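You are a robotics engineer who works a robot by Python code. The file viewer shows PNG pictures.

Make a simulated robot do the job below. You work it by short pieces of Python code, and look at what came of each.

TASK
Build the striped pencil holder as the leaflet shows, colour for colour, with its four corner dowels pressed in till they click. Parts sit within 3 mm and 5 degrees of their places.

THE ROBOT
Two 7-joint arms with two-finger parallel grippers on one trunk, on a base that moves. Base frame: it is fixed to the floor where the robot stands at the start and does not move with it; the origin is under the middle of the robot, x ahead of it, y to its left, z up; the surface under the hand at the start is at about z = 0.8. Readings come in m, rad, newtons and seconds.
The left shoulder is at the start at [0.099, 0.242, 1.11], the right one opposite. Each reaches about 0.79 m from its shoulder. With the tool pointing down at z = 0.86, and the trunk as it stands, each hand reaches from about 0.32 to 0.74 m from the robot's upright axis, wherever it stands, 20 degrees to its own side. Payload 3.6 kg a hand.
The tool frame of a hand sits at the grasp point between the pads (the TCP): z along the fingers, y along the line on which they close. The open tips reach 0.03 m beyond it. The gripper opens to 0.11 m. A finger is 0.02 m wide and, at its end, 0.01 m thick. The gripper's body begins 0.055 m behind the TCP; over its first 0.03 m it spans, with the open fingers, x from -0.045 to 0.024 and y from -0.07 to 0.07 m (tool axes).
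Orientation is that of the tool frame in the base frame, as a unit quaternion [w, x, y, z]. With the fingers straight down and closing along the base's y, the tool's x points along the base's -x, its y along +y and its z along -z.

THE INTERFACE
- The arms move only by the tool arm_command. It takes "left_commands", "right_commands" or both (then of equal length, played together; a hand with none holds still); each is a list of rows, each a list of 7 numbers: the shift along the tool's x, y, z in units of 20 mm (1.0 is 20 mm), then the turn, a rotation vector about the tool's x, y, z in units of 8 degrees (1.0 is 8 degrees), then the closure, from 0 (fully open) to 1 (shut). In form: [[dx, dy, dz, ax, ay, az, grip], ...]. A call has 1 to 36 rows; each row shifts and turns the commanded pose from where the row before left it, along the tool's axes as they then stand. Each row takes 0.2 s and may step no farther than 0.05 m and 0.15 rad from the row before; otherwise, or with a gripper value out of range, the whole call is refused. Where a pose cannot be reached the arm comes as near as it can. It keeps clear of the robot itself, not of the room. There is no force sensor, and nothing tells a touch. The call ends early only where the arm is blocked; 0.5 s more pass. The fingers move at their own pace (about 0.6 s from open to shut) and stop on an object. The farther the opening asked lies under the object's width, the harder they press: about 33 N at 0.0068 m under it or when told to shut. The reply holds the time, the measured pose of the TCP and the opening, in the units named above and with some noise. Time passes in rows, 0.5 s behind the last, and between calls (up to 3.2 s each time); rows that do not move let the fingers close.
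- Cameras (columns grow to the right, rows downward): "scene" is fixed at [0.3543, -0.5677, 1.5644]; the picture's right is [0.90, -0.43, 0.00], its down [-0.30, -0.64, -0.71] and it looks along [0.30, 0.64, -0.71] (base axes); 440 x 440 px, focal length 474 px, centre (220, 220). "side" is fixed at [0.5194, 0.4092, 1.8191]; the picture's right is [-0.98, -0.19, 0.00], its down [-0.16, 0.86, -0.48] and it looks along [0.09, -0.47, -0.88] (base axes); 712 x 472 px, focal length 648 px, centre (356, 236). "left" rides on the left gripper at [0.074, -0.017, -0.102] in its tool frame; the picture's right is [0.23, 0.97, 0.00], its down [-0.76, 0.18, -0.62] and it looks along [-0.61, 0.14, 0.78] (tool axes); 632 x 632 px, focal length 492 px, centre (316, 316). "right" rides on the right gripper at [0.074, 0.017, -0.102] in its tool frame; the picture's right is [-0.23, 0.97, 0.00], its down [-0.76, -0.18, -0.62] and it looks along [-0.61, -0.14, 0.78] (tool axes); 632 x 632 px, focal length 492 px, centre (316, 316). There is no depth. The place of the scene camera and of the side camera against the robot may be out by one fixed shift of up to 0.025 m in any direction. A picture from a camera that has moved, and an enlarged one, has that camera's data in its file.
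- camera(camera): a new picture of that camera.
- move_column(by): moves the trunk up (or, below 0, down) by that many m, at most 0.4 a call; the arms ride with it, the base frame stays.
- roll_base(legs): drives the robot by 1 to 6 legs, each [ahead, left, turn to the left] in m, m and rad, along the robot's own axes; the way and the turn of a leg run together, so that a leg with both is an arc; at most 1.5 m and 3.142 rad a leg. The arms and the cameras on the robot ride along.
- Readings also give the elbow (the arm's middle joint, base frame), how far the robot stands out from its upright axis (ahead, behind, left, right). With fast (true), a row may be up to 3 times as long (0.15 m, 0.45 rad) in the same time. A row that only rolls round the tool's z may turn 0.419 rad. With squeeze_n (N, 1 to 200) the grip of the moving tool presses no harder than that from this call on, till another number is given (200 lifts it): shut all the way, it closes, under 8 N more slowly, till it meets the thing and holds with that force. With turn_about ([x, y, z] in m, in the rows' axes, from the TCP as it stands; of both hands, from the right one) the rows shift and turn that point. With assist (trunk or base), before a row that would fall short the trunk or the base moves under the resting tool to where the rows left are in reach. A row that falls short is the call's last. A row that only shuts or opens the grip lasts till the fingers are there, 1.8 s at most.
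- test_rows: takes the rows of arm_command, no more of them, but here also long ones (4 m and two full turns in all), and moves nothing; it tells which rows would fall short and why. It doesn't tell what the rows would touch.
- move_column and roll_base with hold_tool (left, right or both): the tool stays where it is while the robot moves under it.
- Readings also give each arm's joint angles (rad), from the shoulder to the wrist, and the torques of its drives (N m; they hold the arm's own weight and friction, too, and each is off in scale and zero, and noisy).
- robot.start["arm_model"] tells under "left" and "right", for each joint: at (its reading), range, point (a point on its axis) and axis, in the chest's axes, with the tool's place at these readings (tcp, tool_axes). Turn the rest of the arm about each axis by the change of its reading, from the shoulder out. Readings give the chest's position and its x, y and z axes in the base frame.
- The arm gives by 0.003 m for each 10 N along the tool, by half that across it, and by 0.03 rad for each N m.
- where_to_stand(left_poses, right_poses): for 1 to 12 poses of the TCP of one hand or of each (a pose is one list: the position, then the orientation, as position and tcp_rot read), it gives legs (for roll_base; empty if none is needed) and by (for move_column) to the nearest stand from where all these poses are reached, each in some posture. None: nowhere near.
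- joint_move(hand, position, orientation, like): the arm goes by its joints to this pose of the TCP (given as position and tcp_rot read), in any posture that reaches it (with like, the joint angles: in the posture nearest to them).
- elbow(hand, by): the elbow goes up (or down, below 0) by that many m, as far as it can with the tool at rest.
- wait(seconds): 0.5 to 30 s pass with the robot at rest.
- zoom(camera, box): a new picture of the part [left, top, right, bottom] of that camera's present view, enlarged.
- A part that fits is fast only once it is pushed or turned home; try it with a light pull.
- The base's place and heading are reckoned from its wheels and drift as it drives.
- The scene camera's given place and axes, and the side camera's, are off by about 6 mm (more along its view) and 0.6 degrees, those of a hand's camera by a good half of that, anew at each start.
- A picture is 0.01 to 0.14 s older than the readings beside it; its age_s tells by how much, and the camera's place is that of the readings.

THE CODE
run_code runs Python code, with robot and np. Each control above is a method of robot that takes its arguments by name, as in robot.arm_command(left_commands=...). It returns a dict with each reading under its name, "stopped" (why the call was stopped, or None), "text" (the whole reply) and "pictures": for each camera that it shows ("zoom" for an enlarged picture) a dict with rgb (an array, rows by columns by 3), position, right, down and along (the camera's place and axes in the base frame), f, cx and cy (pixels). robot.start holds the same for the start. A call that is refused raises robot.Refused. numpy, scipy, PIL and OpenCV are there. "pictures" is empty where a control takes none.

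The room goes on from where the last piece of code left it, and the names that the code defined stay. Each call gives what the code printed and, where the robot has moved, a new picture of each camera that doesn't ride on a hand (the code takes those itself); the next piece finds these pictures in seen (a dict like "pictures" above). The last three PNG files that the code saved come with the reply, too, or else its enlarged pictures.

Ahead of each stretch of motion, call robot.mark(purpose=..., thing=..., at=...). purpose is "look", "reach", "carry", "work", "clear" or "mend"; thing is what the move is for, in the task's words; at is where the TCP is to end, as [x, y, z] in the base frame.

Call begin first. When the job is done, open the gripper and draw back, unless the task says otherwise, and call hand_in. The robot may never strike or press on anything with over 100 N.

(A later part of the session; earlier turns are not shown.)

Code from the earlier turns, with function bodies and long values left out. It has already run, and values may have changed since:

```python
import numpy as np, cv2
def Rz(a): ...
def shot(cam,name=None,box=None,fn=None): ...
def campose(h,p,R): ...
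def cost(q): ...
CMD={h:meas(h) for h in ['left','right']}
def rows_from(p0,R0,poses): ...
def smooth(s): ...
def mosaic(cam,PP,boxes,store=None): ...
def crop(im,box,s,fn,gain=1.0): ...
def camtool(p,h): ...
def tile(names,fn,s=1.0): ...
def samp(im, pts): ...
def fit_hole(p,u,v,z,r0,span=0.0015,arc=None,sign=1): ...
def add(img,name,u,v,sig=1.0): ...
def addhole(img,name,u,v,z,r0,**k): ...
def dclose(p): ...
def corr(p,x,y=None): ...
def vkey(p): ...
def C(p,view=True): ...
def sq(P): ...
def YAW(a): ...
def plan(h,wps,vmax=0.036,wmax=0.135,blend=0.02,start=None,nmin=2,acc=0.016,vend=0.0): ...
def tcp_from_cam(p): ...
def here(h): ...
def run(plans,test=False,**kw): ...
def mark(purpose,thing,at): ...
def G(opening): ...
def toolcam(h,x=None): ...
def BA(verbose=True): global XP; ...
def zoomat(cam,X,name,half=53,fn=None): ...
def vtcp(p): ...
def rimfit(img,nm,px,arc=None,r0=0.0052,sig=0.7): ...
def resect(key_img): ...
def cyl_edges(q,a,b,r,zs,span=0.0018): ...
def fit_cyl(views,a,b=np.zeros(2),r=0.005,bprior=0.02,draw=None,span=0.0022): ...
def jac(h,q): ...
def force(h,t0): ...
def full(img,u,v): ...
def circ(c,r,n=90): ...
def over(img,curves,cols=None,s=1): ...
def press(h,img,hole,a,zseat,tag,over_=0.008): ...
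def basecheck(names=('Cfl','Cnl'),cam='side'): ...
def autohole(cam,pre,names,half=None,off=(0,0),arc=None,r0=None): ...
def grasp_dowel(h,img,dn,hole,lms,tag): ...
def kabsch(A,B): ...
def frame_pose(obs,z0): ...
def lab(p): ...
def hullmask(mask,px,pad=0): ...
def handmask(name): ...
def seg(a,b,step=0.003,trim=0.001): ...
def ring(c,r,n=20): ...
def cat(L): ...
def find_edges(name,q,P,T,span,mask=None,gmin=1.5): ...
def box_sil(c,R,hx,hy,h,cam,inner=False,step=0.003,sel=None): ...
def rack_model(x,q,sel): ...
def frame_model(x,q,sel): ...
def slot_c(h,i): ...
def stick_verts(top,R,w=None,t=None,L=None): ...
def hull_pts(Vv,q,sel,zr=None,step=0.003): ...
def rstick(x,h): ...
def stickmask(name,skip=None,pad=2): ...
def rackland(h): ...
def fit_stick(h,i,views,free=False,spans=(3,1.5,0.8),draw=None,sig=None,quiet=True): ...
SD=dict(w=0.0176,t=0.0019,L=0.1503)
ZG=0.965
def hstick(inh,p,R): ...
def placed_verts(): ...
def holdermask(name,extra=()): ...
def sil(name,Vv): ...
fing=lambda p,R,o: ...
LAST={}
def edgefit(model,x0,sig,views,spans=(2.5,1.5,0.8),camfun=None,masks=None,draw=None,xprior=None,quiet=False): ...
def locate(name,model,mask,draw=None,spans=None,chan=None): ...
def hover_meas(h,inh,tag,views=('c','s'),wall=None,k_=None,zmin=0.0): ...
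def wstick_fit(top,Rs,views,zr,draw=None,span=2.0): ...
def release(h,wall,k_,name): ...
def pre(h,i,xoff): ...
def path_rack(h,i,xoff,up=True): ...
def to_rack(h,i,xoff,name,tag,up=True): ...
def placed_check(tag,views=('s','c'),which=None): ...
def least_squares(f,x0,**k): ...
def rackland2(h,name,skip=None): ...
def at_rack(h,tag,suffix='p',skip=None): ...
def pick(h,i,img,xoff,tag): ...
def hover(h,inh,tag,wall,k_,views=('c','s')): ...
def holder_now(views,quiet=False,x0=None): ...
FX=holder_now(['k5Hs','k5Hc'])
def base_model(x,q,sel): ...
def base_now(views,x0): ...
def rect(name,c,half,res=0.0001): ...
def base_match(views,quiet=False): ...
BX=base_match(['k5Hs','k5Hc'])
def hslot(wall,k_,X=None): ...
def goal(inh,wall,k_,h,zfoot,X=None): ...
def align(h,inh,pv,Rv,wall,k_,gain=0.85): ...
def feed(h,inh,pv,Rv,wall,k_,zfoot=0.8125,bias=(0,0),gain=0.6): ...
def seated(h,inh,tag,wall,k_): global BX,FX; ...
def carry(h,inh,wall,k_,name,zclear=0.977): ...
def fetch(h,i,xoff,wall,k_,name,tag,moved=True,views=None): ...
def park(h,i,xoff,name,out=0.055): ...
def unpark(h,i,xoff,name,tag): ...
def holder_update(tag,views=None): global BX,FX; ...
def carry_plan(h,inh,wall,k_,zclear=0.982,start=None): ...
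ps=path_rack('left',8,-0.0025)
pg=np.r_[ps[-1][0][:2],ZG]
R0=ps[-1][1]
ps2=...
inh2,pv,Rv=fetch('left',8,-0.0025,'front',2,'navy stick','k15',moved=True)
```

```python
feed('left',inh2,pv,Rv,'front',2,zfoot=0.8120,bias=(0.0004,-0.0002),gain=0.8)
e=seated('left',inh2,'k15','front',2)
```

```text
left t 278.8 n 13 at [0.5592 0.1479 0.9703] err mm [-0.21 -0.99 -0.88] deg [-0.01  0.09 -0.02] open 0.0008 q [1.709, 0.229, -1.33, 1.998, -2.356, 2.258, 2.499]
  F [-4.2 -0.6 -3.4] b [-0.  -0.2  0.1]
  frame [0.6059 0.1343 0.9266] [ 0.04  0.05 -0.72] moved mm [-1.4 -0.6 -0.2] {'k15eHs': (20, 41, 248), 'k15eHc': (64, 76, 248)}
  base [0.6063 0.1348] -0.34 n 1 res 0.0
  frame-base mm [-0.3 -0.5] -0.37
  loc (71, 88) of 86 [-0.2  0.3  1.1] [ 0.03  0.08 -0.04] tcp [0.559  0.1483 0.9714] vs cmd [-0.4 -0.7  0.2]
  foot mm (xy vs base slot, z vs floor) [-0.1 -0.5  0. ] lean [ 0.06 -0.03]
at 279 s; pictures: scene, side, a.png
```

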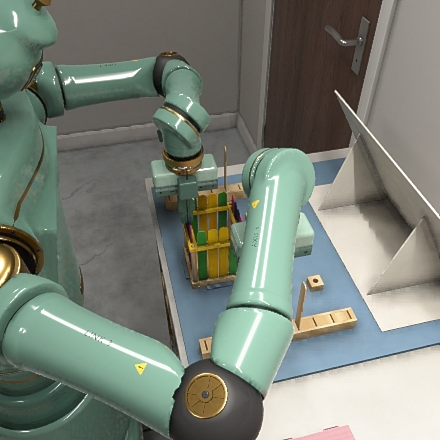

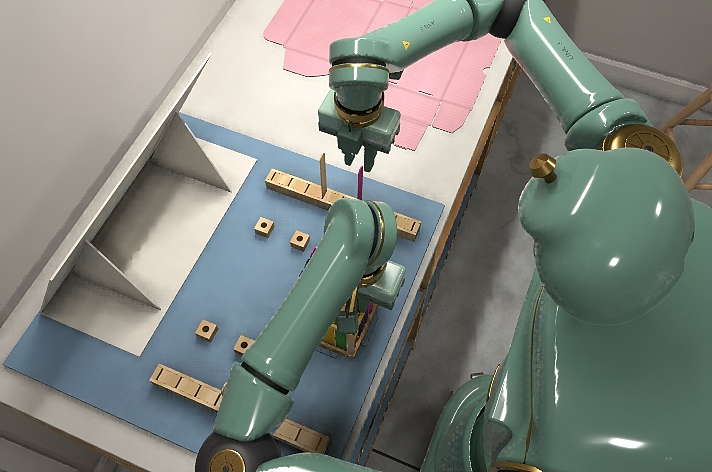

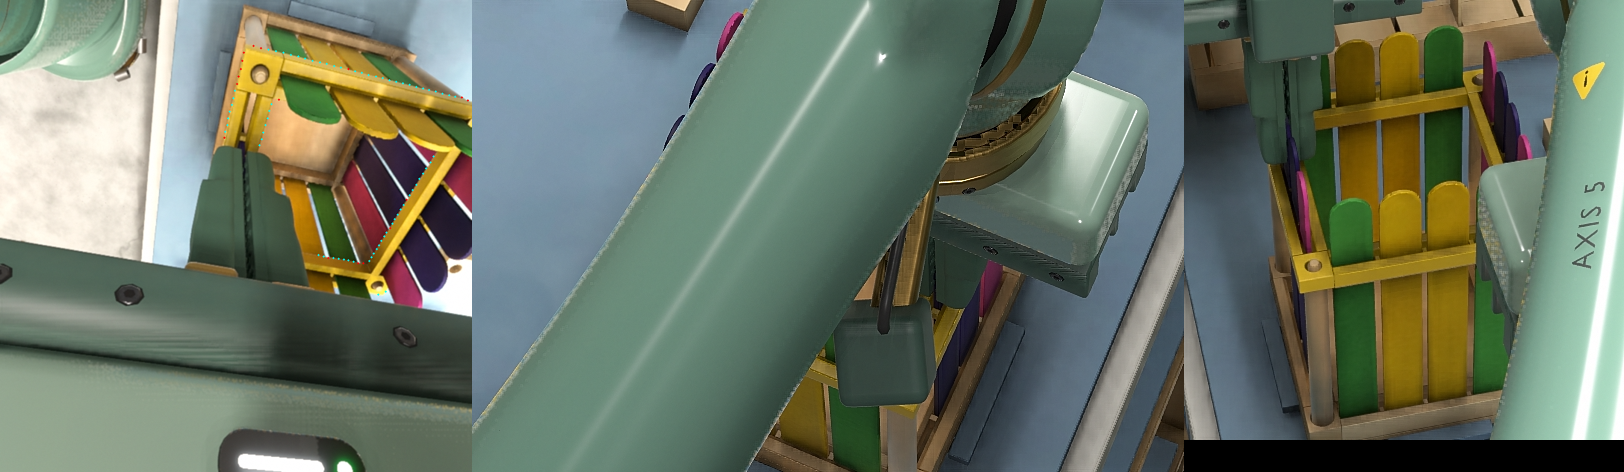

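```python
release('left','front',2,'navy stick')
pc,Rc=CMD['left'];tg=np.array([0.55,0.39,1.06])
mark('clear','navy stick',tg)
run({'left':plan('left',[(np.r_[pc[:2],1.022],None,G(0.011),0.022),(tg,None,0.0)],blend=0.014)})
inh2,pv,Rv=fetch('right',3,0.002,'front',3,'pink stick','k16',moved=False)
```

```text
left t 279.4 n 1 at [0.5588 0.1488 0.969 ] err mm [-0.58 -0.11 -2.15] deg [-0.03  0.08 -0.01] open 0.0107 q [1.705, 0.229, -1.332, 2.004, -2.36, 2.255, 2.501]
left t 282.3 n 12 at [0.5526 0.3895 1.0554] err mm [ 2.55 -0.52 -4.57] deg [ 0.1   0.11 -0.49] open 0.1077 q [1.932, 1.044, -1.201, 2.26, -2.107, 2.423, 1.911]
  loc (192, 194) of 192 [-0.4 -1.8 -0.6] [-0.   -0.05 -0.07] tcp [ 0.647  -0.0654  1.0001] vs cmd [-0.2 -1.  -2.9]
  frame [0.606  0.1343 0.9268] [-0.04  0.03 -0.84] moved mm [0.  0.  0.2] {'k16Hs': (122, 133, 248), 'k16Hc': (56, 58, 248)}
  base [0.6063 0.1348] -0.34 n 1 res 0.0
  frame-base mm [-0.3 -0.5] -0.49
   front 1 top off mm [ 0.1 -0.2 -0.3] [(39, 43), (32, 43)]
   front 2 top off mm [ 0.2  0.2 -0.2] [(43, 43), (35, 43)]
stick [-2.2  0.3] [-0.5 -0.2] 0.9568 {'k16p': (119, 123, 123)}
right t 283.8 n 4 at [ 0.6495 -0.0632  0.9656] err mm [1.9  0.84 0.6 ] deg [ 0.08 -0.04 -0.14] open 0.0182 q [1.787, 0.843, -1.407, 1.995, -2.243, 2.124, 2.002]
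  loc (180, 184) of 184 [-2.6 -0.9  0.5] [-0.04 -0.11 -0.04] tcp [ 0.6469 -0.0641  0.9661] vs cmd [-0.7 -0.   1.1]
grasp err tool mm [ 0.   0.7 -1.1] [ 0.09 -0.16 -0.18]
right t 284.4 n 1 at [ 0.6491 -0.063   0.9661] err mm [ 2.15  1.08 -0.01] deg [-0.02  0.15  0.05] open 0.001 q [1.787, 0.843, -1.407, 1.995, -2.241, 2.126, 2.002]
  loc (162, 164) of 164 [-2.3 -0.8  0.2] [-0.03 -0.09 -0.03] tcp [ 0.6467 -0.0638  0.9663] vs cmd [-0.2  0.3  0.2]
in hand [0.0023 0.     0.0089 0.0055 0.     0.    ] 0.001
right t 288.5 n 19 at [0.5586 0.1685 1.0949] err mm [ 0.26  0.87 -0.11] deg [-0.26 -0.32  0.12] open 0.001 q [2.021, 0.108, -1.223, 1.773, -2.171, 2.396, 2.424]
  loc (62, 71) of 77 [-1.7  0.1  2.1] [ 0.01  0.01 -0.  ] tcp [0.5569 0.1685 1.097 ] vs cmd [-1.4  0.9  2. ]
  fit {'k16z': (107, 113, 129), 'k16s': (103, 104, 129)}
  inh mm [ 1.9 -0.3  9.5] deg [ 0.26 -0.24  0.22] foot-slot mm [-0.2  0.8 10.5] lean deg [-0.36  0.21]
at 289 s; pictures: scene, side, b.png, a.png
```

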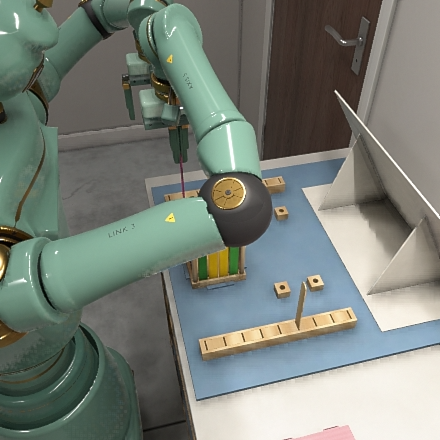

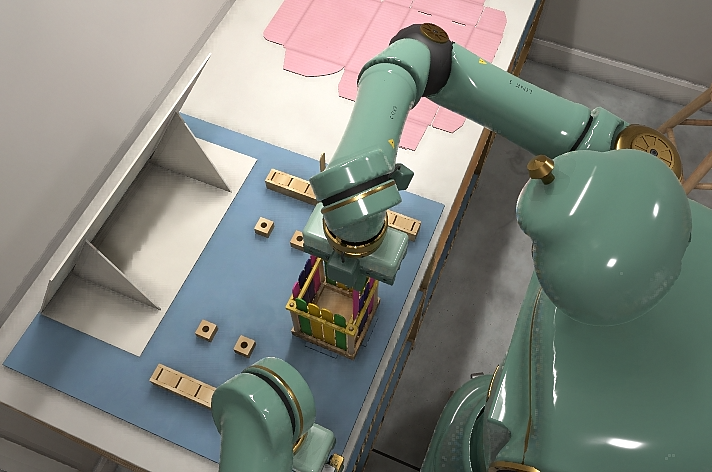

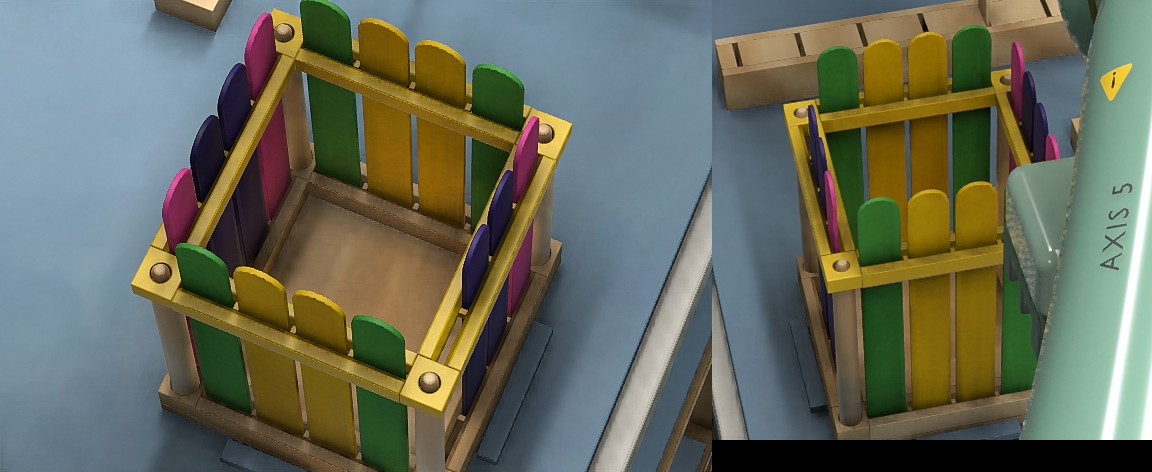

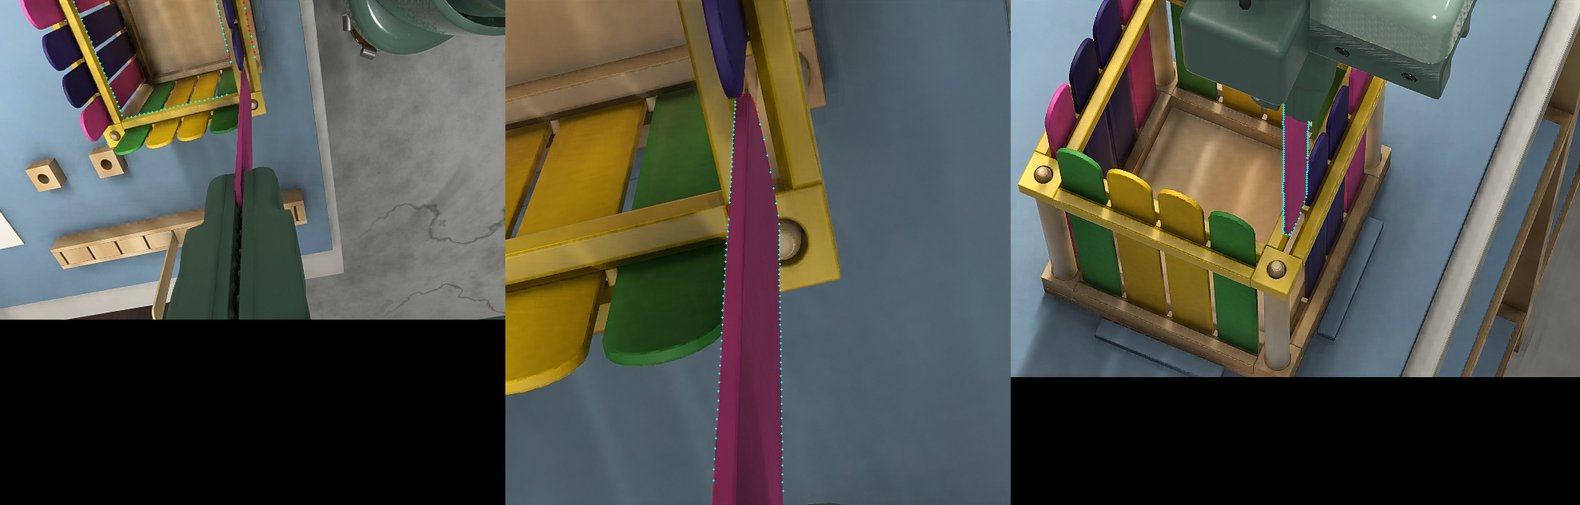

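```python
feed('right',inh2,pv,Rv,'front',3,zfoot=0.8120,bias=(0.0008,0.0),gain=0.72)
HV=('s',)
e=seated('right',inh2,'k16','front',3)
```

```text
right t 291.4 n 13 at [0.5597 0.1699 0.9726] err mm [1.16 2.39 0.2 ] deg [0.27 0.15 0.08] open 0.001 q [1.747, 0.143, -1.354, 1.92, -2.325, 2.215, 2.569]
  F [-5.5  2.5 -3. ] b [0.4 0.3 0.6]
  frame [0.6067 0.1349 0.9268] [ 0.04 -0.03 -1.13] moved mm [0.7 0.6 0. ] {'k16eHs': (58, 90, 248)}
Traceback (most recent call last):
  File "code91", line 19, in base_match
    s=least_squares(lambda x:np.r_[((x[:2]+x[2]*np.c_[-(A-B0c)[:,1],(A-B0c)[:,0]]-Bm)/1e-4).ravel(),x[2]/0.02],np.zeros(3),loss='cauchy',x_scale=1e-3)
  File "code81", line 5, in least_squares
    x0=np.array(x0,float);s=_lsq(lambda d:f(x0+d),np.zeros(len(x0)),**k);s.x=x0+s.x;return s
                            ~~~~^^^^^^^^^^^^^^^^^^^^^^^^^^^^^^^^^^^^^^^^
  File "code81", line 5, in <lambda>
    x0=np.array(x0,float);s=_lsq(lambda d:f(x0+d),np.zeros(len(x0)),**k);s.x=x0+s.x;return s
                                          ~^^^^^^
  File "code91", line 19, in <lambda>
    s=least_squares(lambda x:np.r_[((x[:2]+x[2]*np.c_[-(A-B0c)[:,1],(A-B0c)[:,0]]-Bm)/1e-4).ravel(),x[2]/0.02],np.zeros(3),loss='cauchy',x_scale=1e-3)
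                                                        ~^~~~
ValueError: operands could not be broadcast together with shapes (0,) (3,)
at 291 s; pictures: scene, side, 1165_zoom.png, 1167_zoom.png
```

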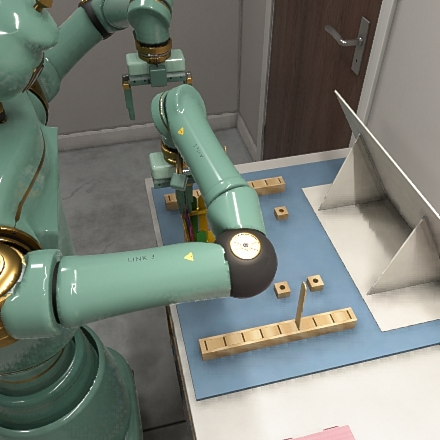

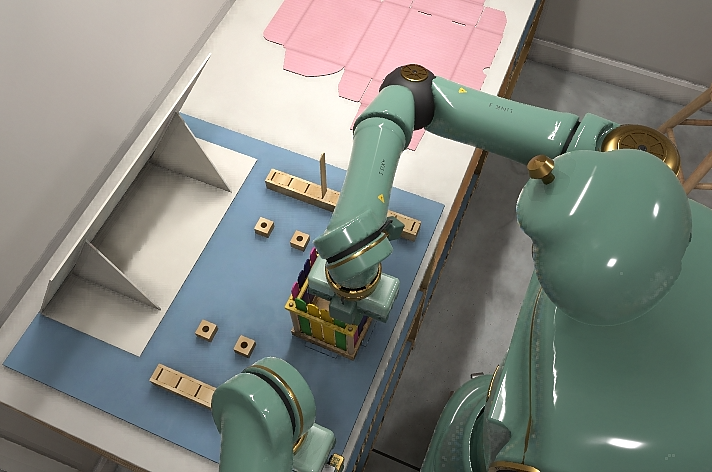

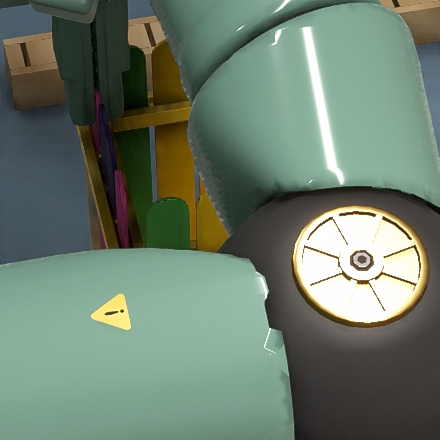

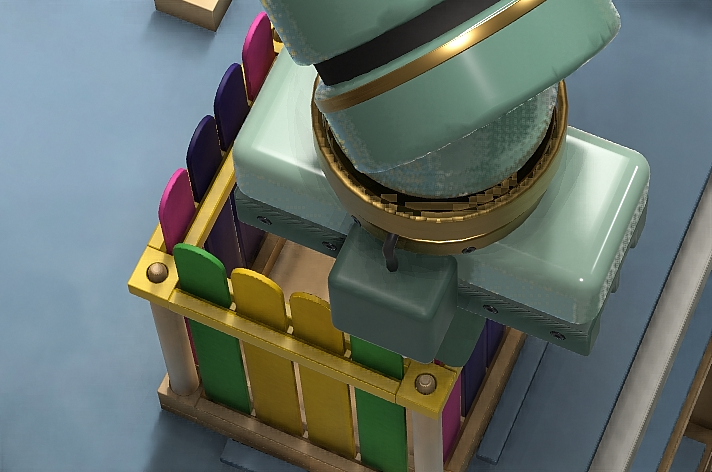

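```python
h='right';tag='k16';shot(h,tag+'e')
p0,R0=CMD[h];Vv=stick_verts(*hstick(inh2,p0,R0),w=0.024,t=0.008)
pv,Rv=locate(tag+'e',lambda x,q,sel:frame_model(FX,q,sel),holdermask(tag+'e',[Vv]),chan=2)
top,Rs=hstick(inh2,pv,Rv);e=top-Rs[:,2]*SD['L']-np.r_[hslot('front',3,BX)[:2],0.8123];print('foot mm',(e*1e3).round(1),'lean',np.degrees(Rs[:2,2]).round(2))
loc=LAST['loc']
zoomat('side',np.r_[hslot('front',3,BX)[:2],0.83],'k16f',28);shot('left','k16L')
tile([loc,'k16f','k16L'],'a.png')
```

```text
loc (46, 56) of 54 [-0.6 -1.3  0.1] [-0.   -0.01  0.02] tcp [0.5591 0.1686 0.9727] vs cmd [0.6 1.1 0.3]
foot mm [0.5 2.2 0.6] lean [ 0.15 -0.28]
at 291 s; pictures: a.png
```

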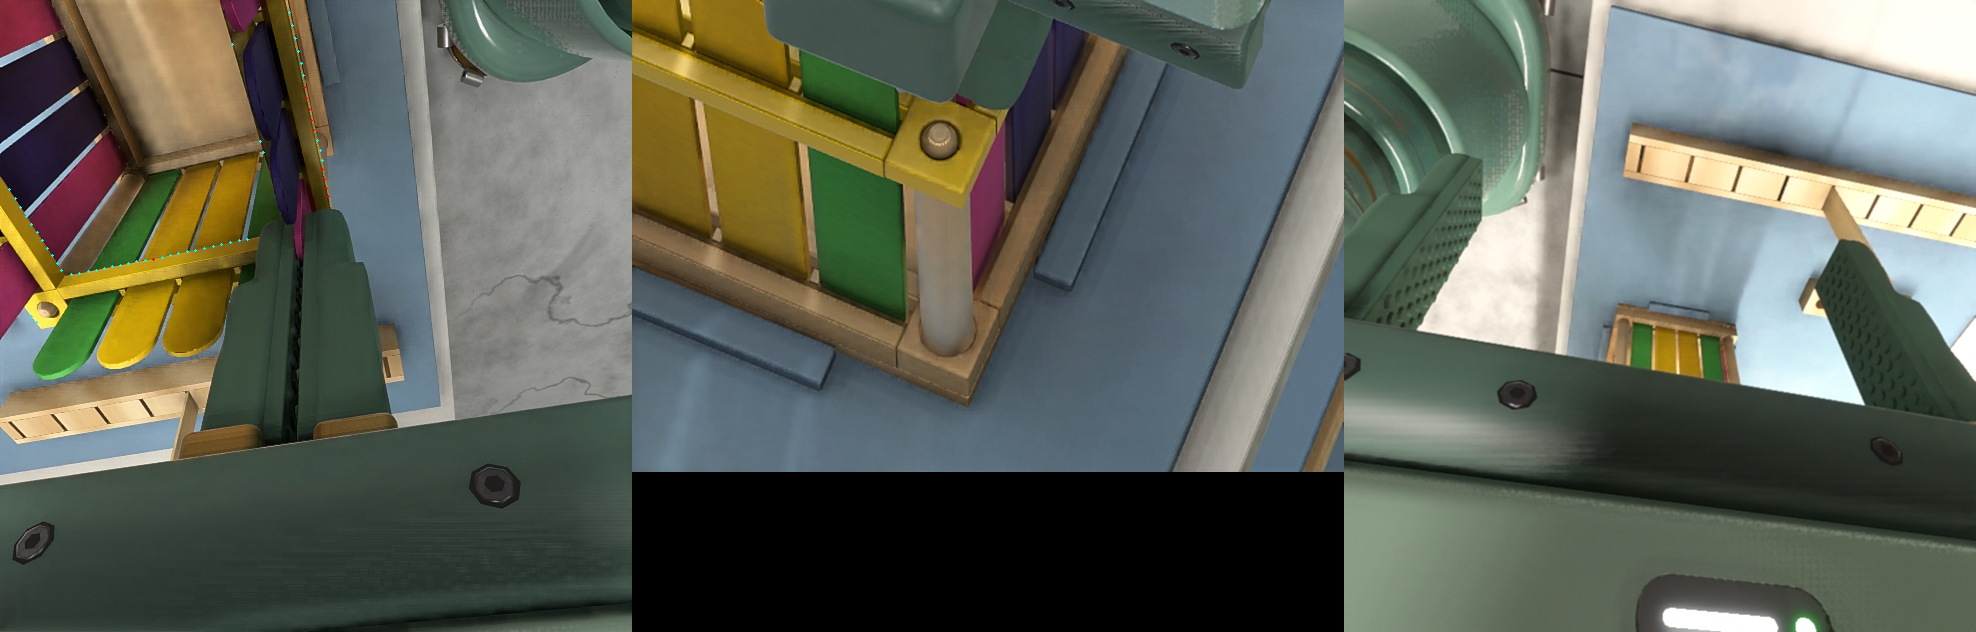

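```python
release('right','front',3,'pink stick')
pc,Rc=CMD['right'];tg=np.array([0.765,-0.08,1.04])
mark('clear','pink stick',tg)
run({'right':plan('right',[(np.r_[pc[:2],1.024],None,G(0.011),0.022),(tg,None,0.0)],blend=0.014)})
HV=('s','c')
zoomat('scene',np.r_[0.607,0.133,0.895],'finHc',50);zoomat('side',np.r_[0.607,0.133,0.895],'finHs',52)
FX=holder_now(['finHs','finHc'])
placed_check('fin')
tile(['finHs','finHc'],'b.png',1.5)
```

```text
right t 292.0 n 1 at [0.5608 0.17   0.9706] err mm [ 2.26  2.53 -1.74] deg [ 0.23  0.06 -0.05] open 0.0109 q [1.744, 0.143, -1.36, 1.92, -2.327, 2.211, 2.569]
right t 295.3 n 14 at [ 0.768  -0.0769  1.0354] err mm [ 3.05  3.13 -4.63] deg [0.17 0.09 0.13] open 0.1078 q [2.016, 0.606, -1.548, 1.347, -2.18, 2.183, 1.571]
  frame [0.6066 0.1349 0.9269] [-0.    0.05 -1.01] moved mm [-0.  -0.1  0.1] {'finHs': (119, 127, 248), 'finHc': (62, 63, 248)}
   back 3 top off mm [-0.1  0.2  0.3] [(32, 43), (33, 43)]
   back 2 top off mm [-0.1 -0.3  0.1] [(40, 43), (33, 37)]
   back 1 top off mm [-0.1 -0.5  0.2] [(35, 43), (33, 43)]
   back 0 top off mm [-0.1 -1.1  0.2] [(38, 43), (43, 43)]
   left 3 top off mm [ 0.3 -0.3  0.1] [(39, 43), (34, 43)]
   left 2 top off mm [ 0.1 -0.4  0.2] [(40, 43), (43, 43)]
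   left 1 top off mm [-0.2 -0.3  0.2] [(43, 43), (42, 43)]
   left 0 top off mm [-0.6 -0.3  0.2] [(43, 43), (39, 43)]
   right 3 top off mm [ 0.6 -0.2  0.2] [(30, 30), (40, 43)]
   right 2 top off mm [ 0.1 -0.2  0.2] [(41, 43), (43, 43)]
   right 1 top off mm [-0.2 -0.3  0.2] [(43, 43), (39, 43)]
   right 0 top off mm [-1.  -0.4  0.2] [(36, 43), (42, 43)]
   front 0 top off mm [-0.1 -1.   0.3] [(36, 43), (43, 43)]
   front 1 top off mm [-0.2 -0.4 -0.1] [(38, 43), (30, 42)]
   front 2 top off mm [-0.1 -0.4 -0.1] [(42, 43), (37, 43)]
   front 3 top off mm [-0.1  0.5  0.2] [(42, 43), (37, 43)]
at 295 s; pictures: scene, side, b.png
```

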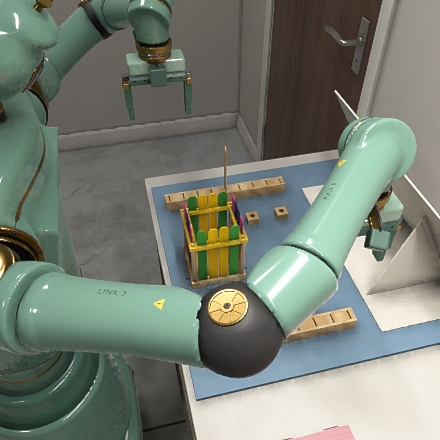

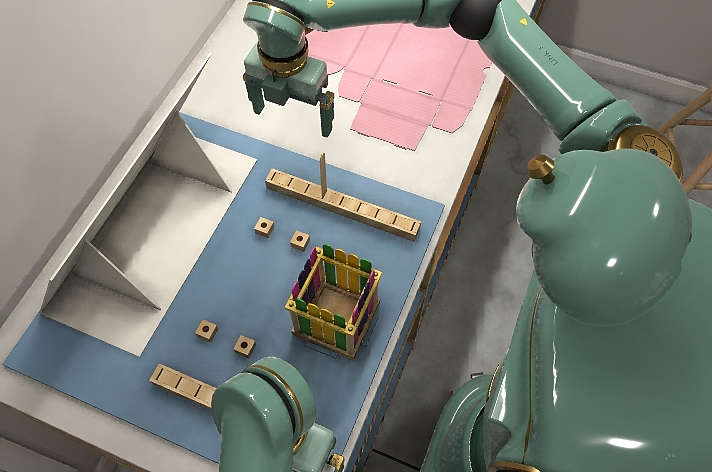

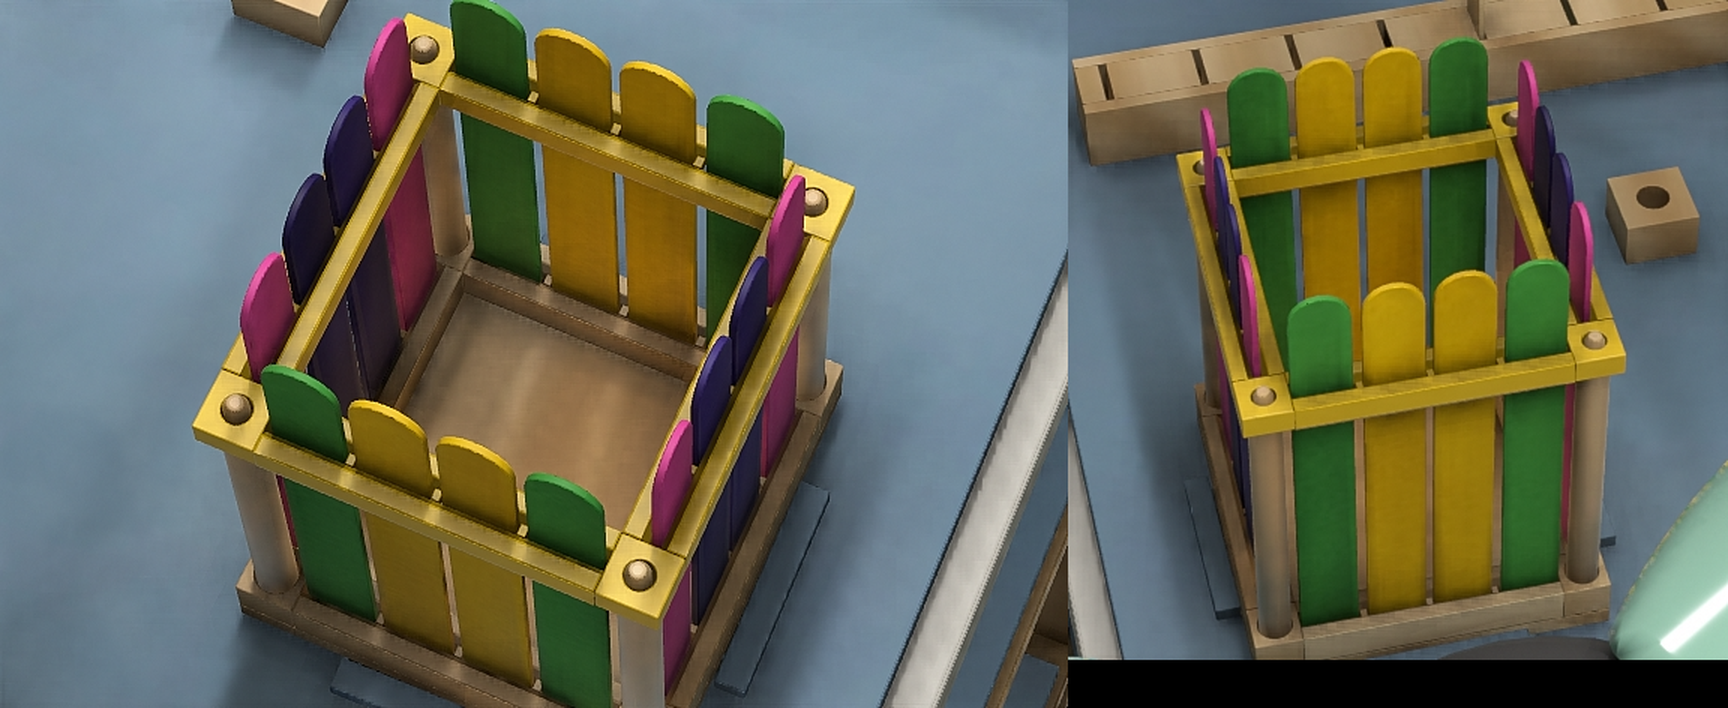

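```python
zoomat('scene',np.r_[0.607,0.133,0.87],'fin2Hc',52);zoomat('side',np.r_[0.607,0.133,0.87],'fin2Hs',58)
try:
    BX=base_match(['fin2Hs','fin2Hc']);print('frame-base mm',((FX-BX)[:2]*1e3).round(1),round(np.degrees((FX-BX)[5]),2),'frame z',FX[2],'tilt',np.degrees(FX[3:5]).round(2))
except Exception as ex: print(ex)
s0=robot.start['pictures']
a=robot.camera(camera='side')['pictures']['side']['rgb'];b=robot.camera(camera='scene')['pictures']['scene']['rgb']
tile([s0['side']['rgb'],a],'a.png')
tile([s0['scene']['rgb'],b],'b.png',1.6)
tile(['fin2Hs','fin2Hc'],'c.png',1.5)
```

```text
operands could not be broadcast together with shapes (0,) (3,)
at 295 s; pictures: a.png, b.png, c.png
```

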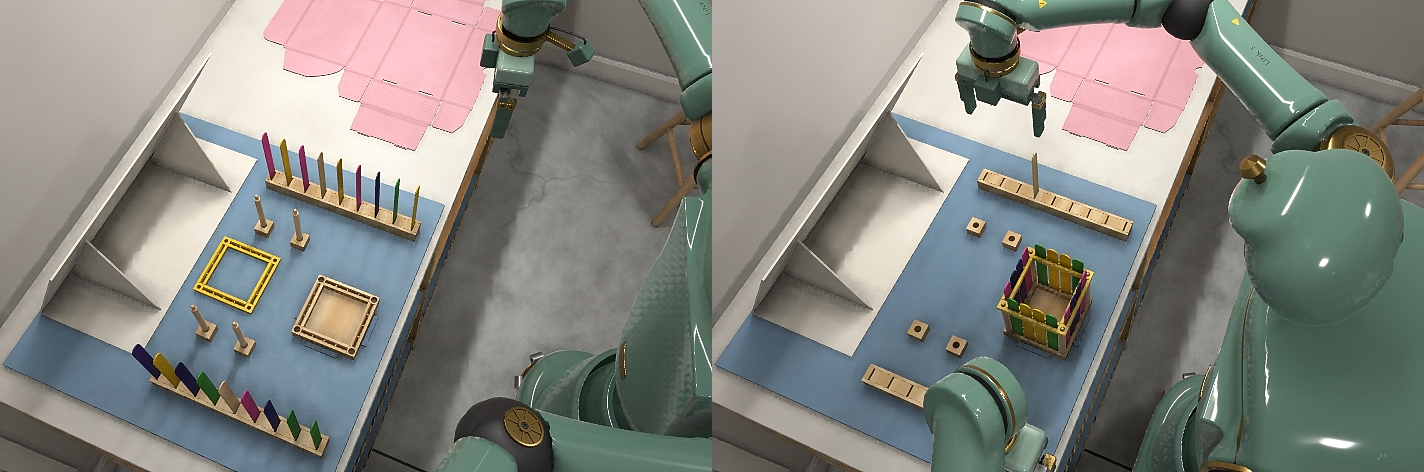

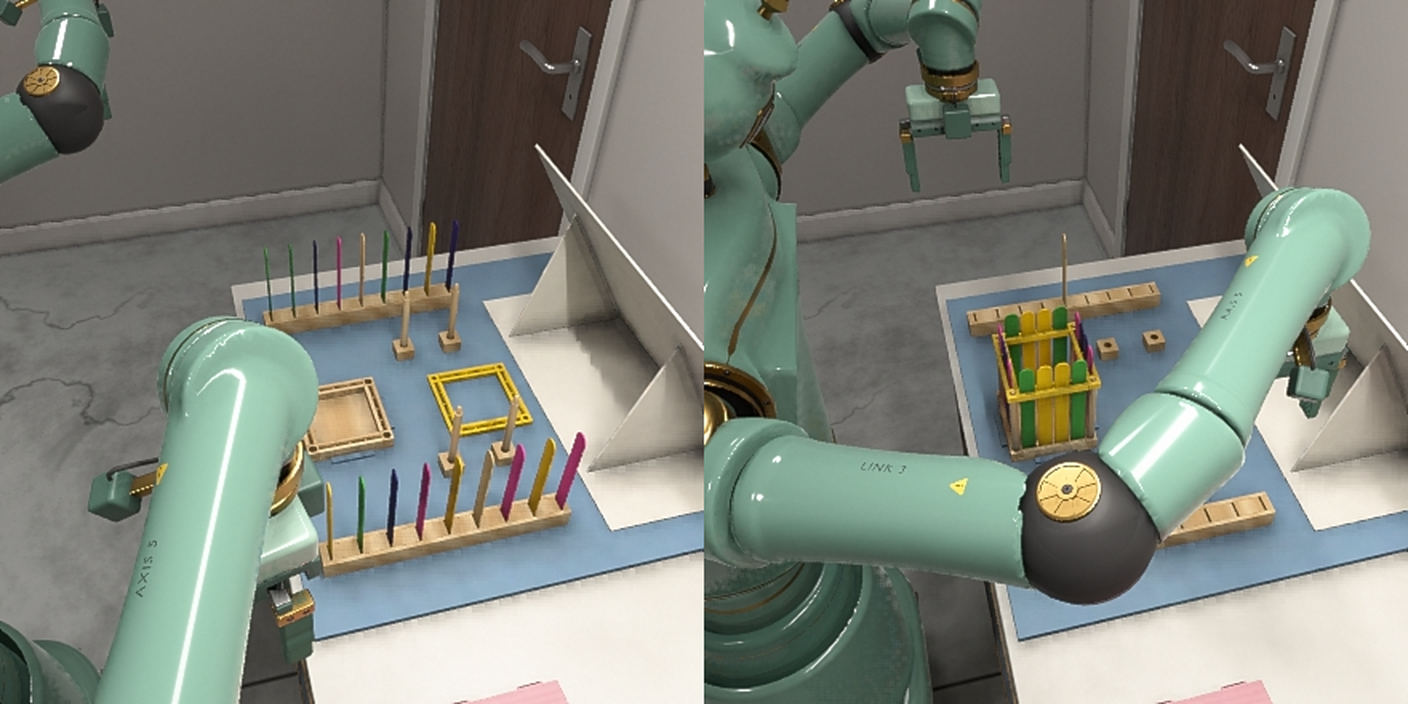

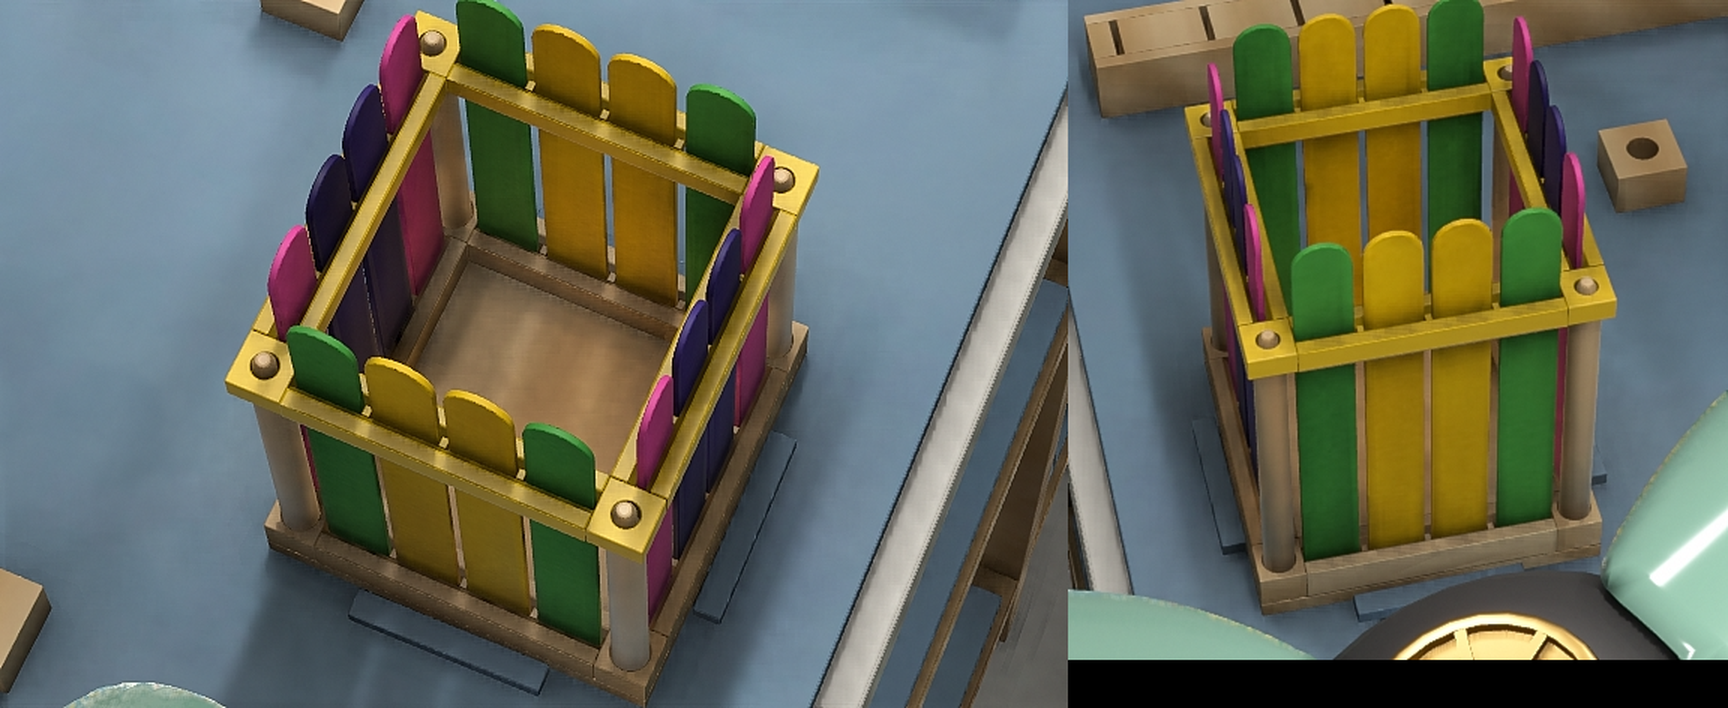

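```python
Bk=np.array([0.6064,0.1342,0.8243]);yk=-1.18
A=[];D=[]
for ref,cur,pts in [('k13Hs','finHs',[(0.054,0.054),(-0.054,-0.054),(-0.056,-0.04),(0.04,0.056)]),('k14Hc','finHc',[(-0.054,-0.054),(-0.04,-0.056),(-0.054,0.054)]),('k10Hc','finHc',[(0.054,-0.054),(0.04,-0.056)])]:
    for f_ in pts:
        c=Bk+Rz(yk)@np.r_[f_,0];t=rect(ref,c,0.004);im=rect(cur,c,0.007)
        if t is None or im is None: print(ref,f_,'out');continue
        r=cv2.matchTemplate(im,t,cv2.TM_CCOEFF_NORMED);i,j=np.unravel_index(r.argmax(),r.shape)
        print(ref,f_,'shift mm',(i-30)/10,(j-30)/10,'score',round(float(r.max()),2))
print('frame',FX[:3].round(4),np.degrees(FX[3:]).round(2),'minus earlier base mm',((FX[:2]-Bk[:2])*1e3).round(1))
```

```text
k13Hs (0.054, 0.054) shift mm -0.1 0.1 score 0.98
k13Hs (-0.054, -0.054) shift mm -0.3 0.2 score 0.95
k13Hs (-0.056, -0.04) shift mm -0.4 3.0 score 0.82
k13Hs (0.04, 0.056) shift mm -0.4 0.2 score 0.82
k14Hc (-0.054, -0.054) out
k14Hc (-0.04, -0.056) out
k14Hc (-0.054, 0.054) shift mm 0.1 0.6 score 0.98
k10Hc (0.054, -0.054) shift mm -1.5 -0.8 score 0.98
k10Hc (0.04, -0.056) shift mm -1.5 -0.7 score 0.88
frame [0.6066 0.1349 0.9269] [-0.    0.05 -1.01] minus earlier base mm [0.2 0.7]
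at 295 s; pictures: none, as the robot has not moved
```

Request:
hand_in()

```text
Handed in.
```

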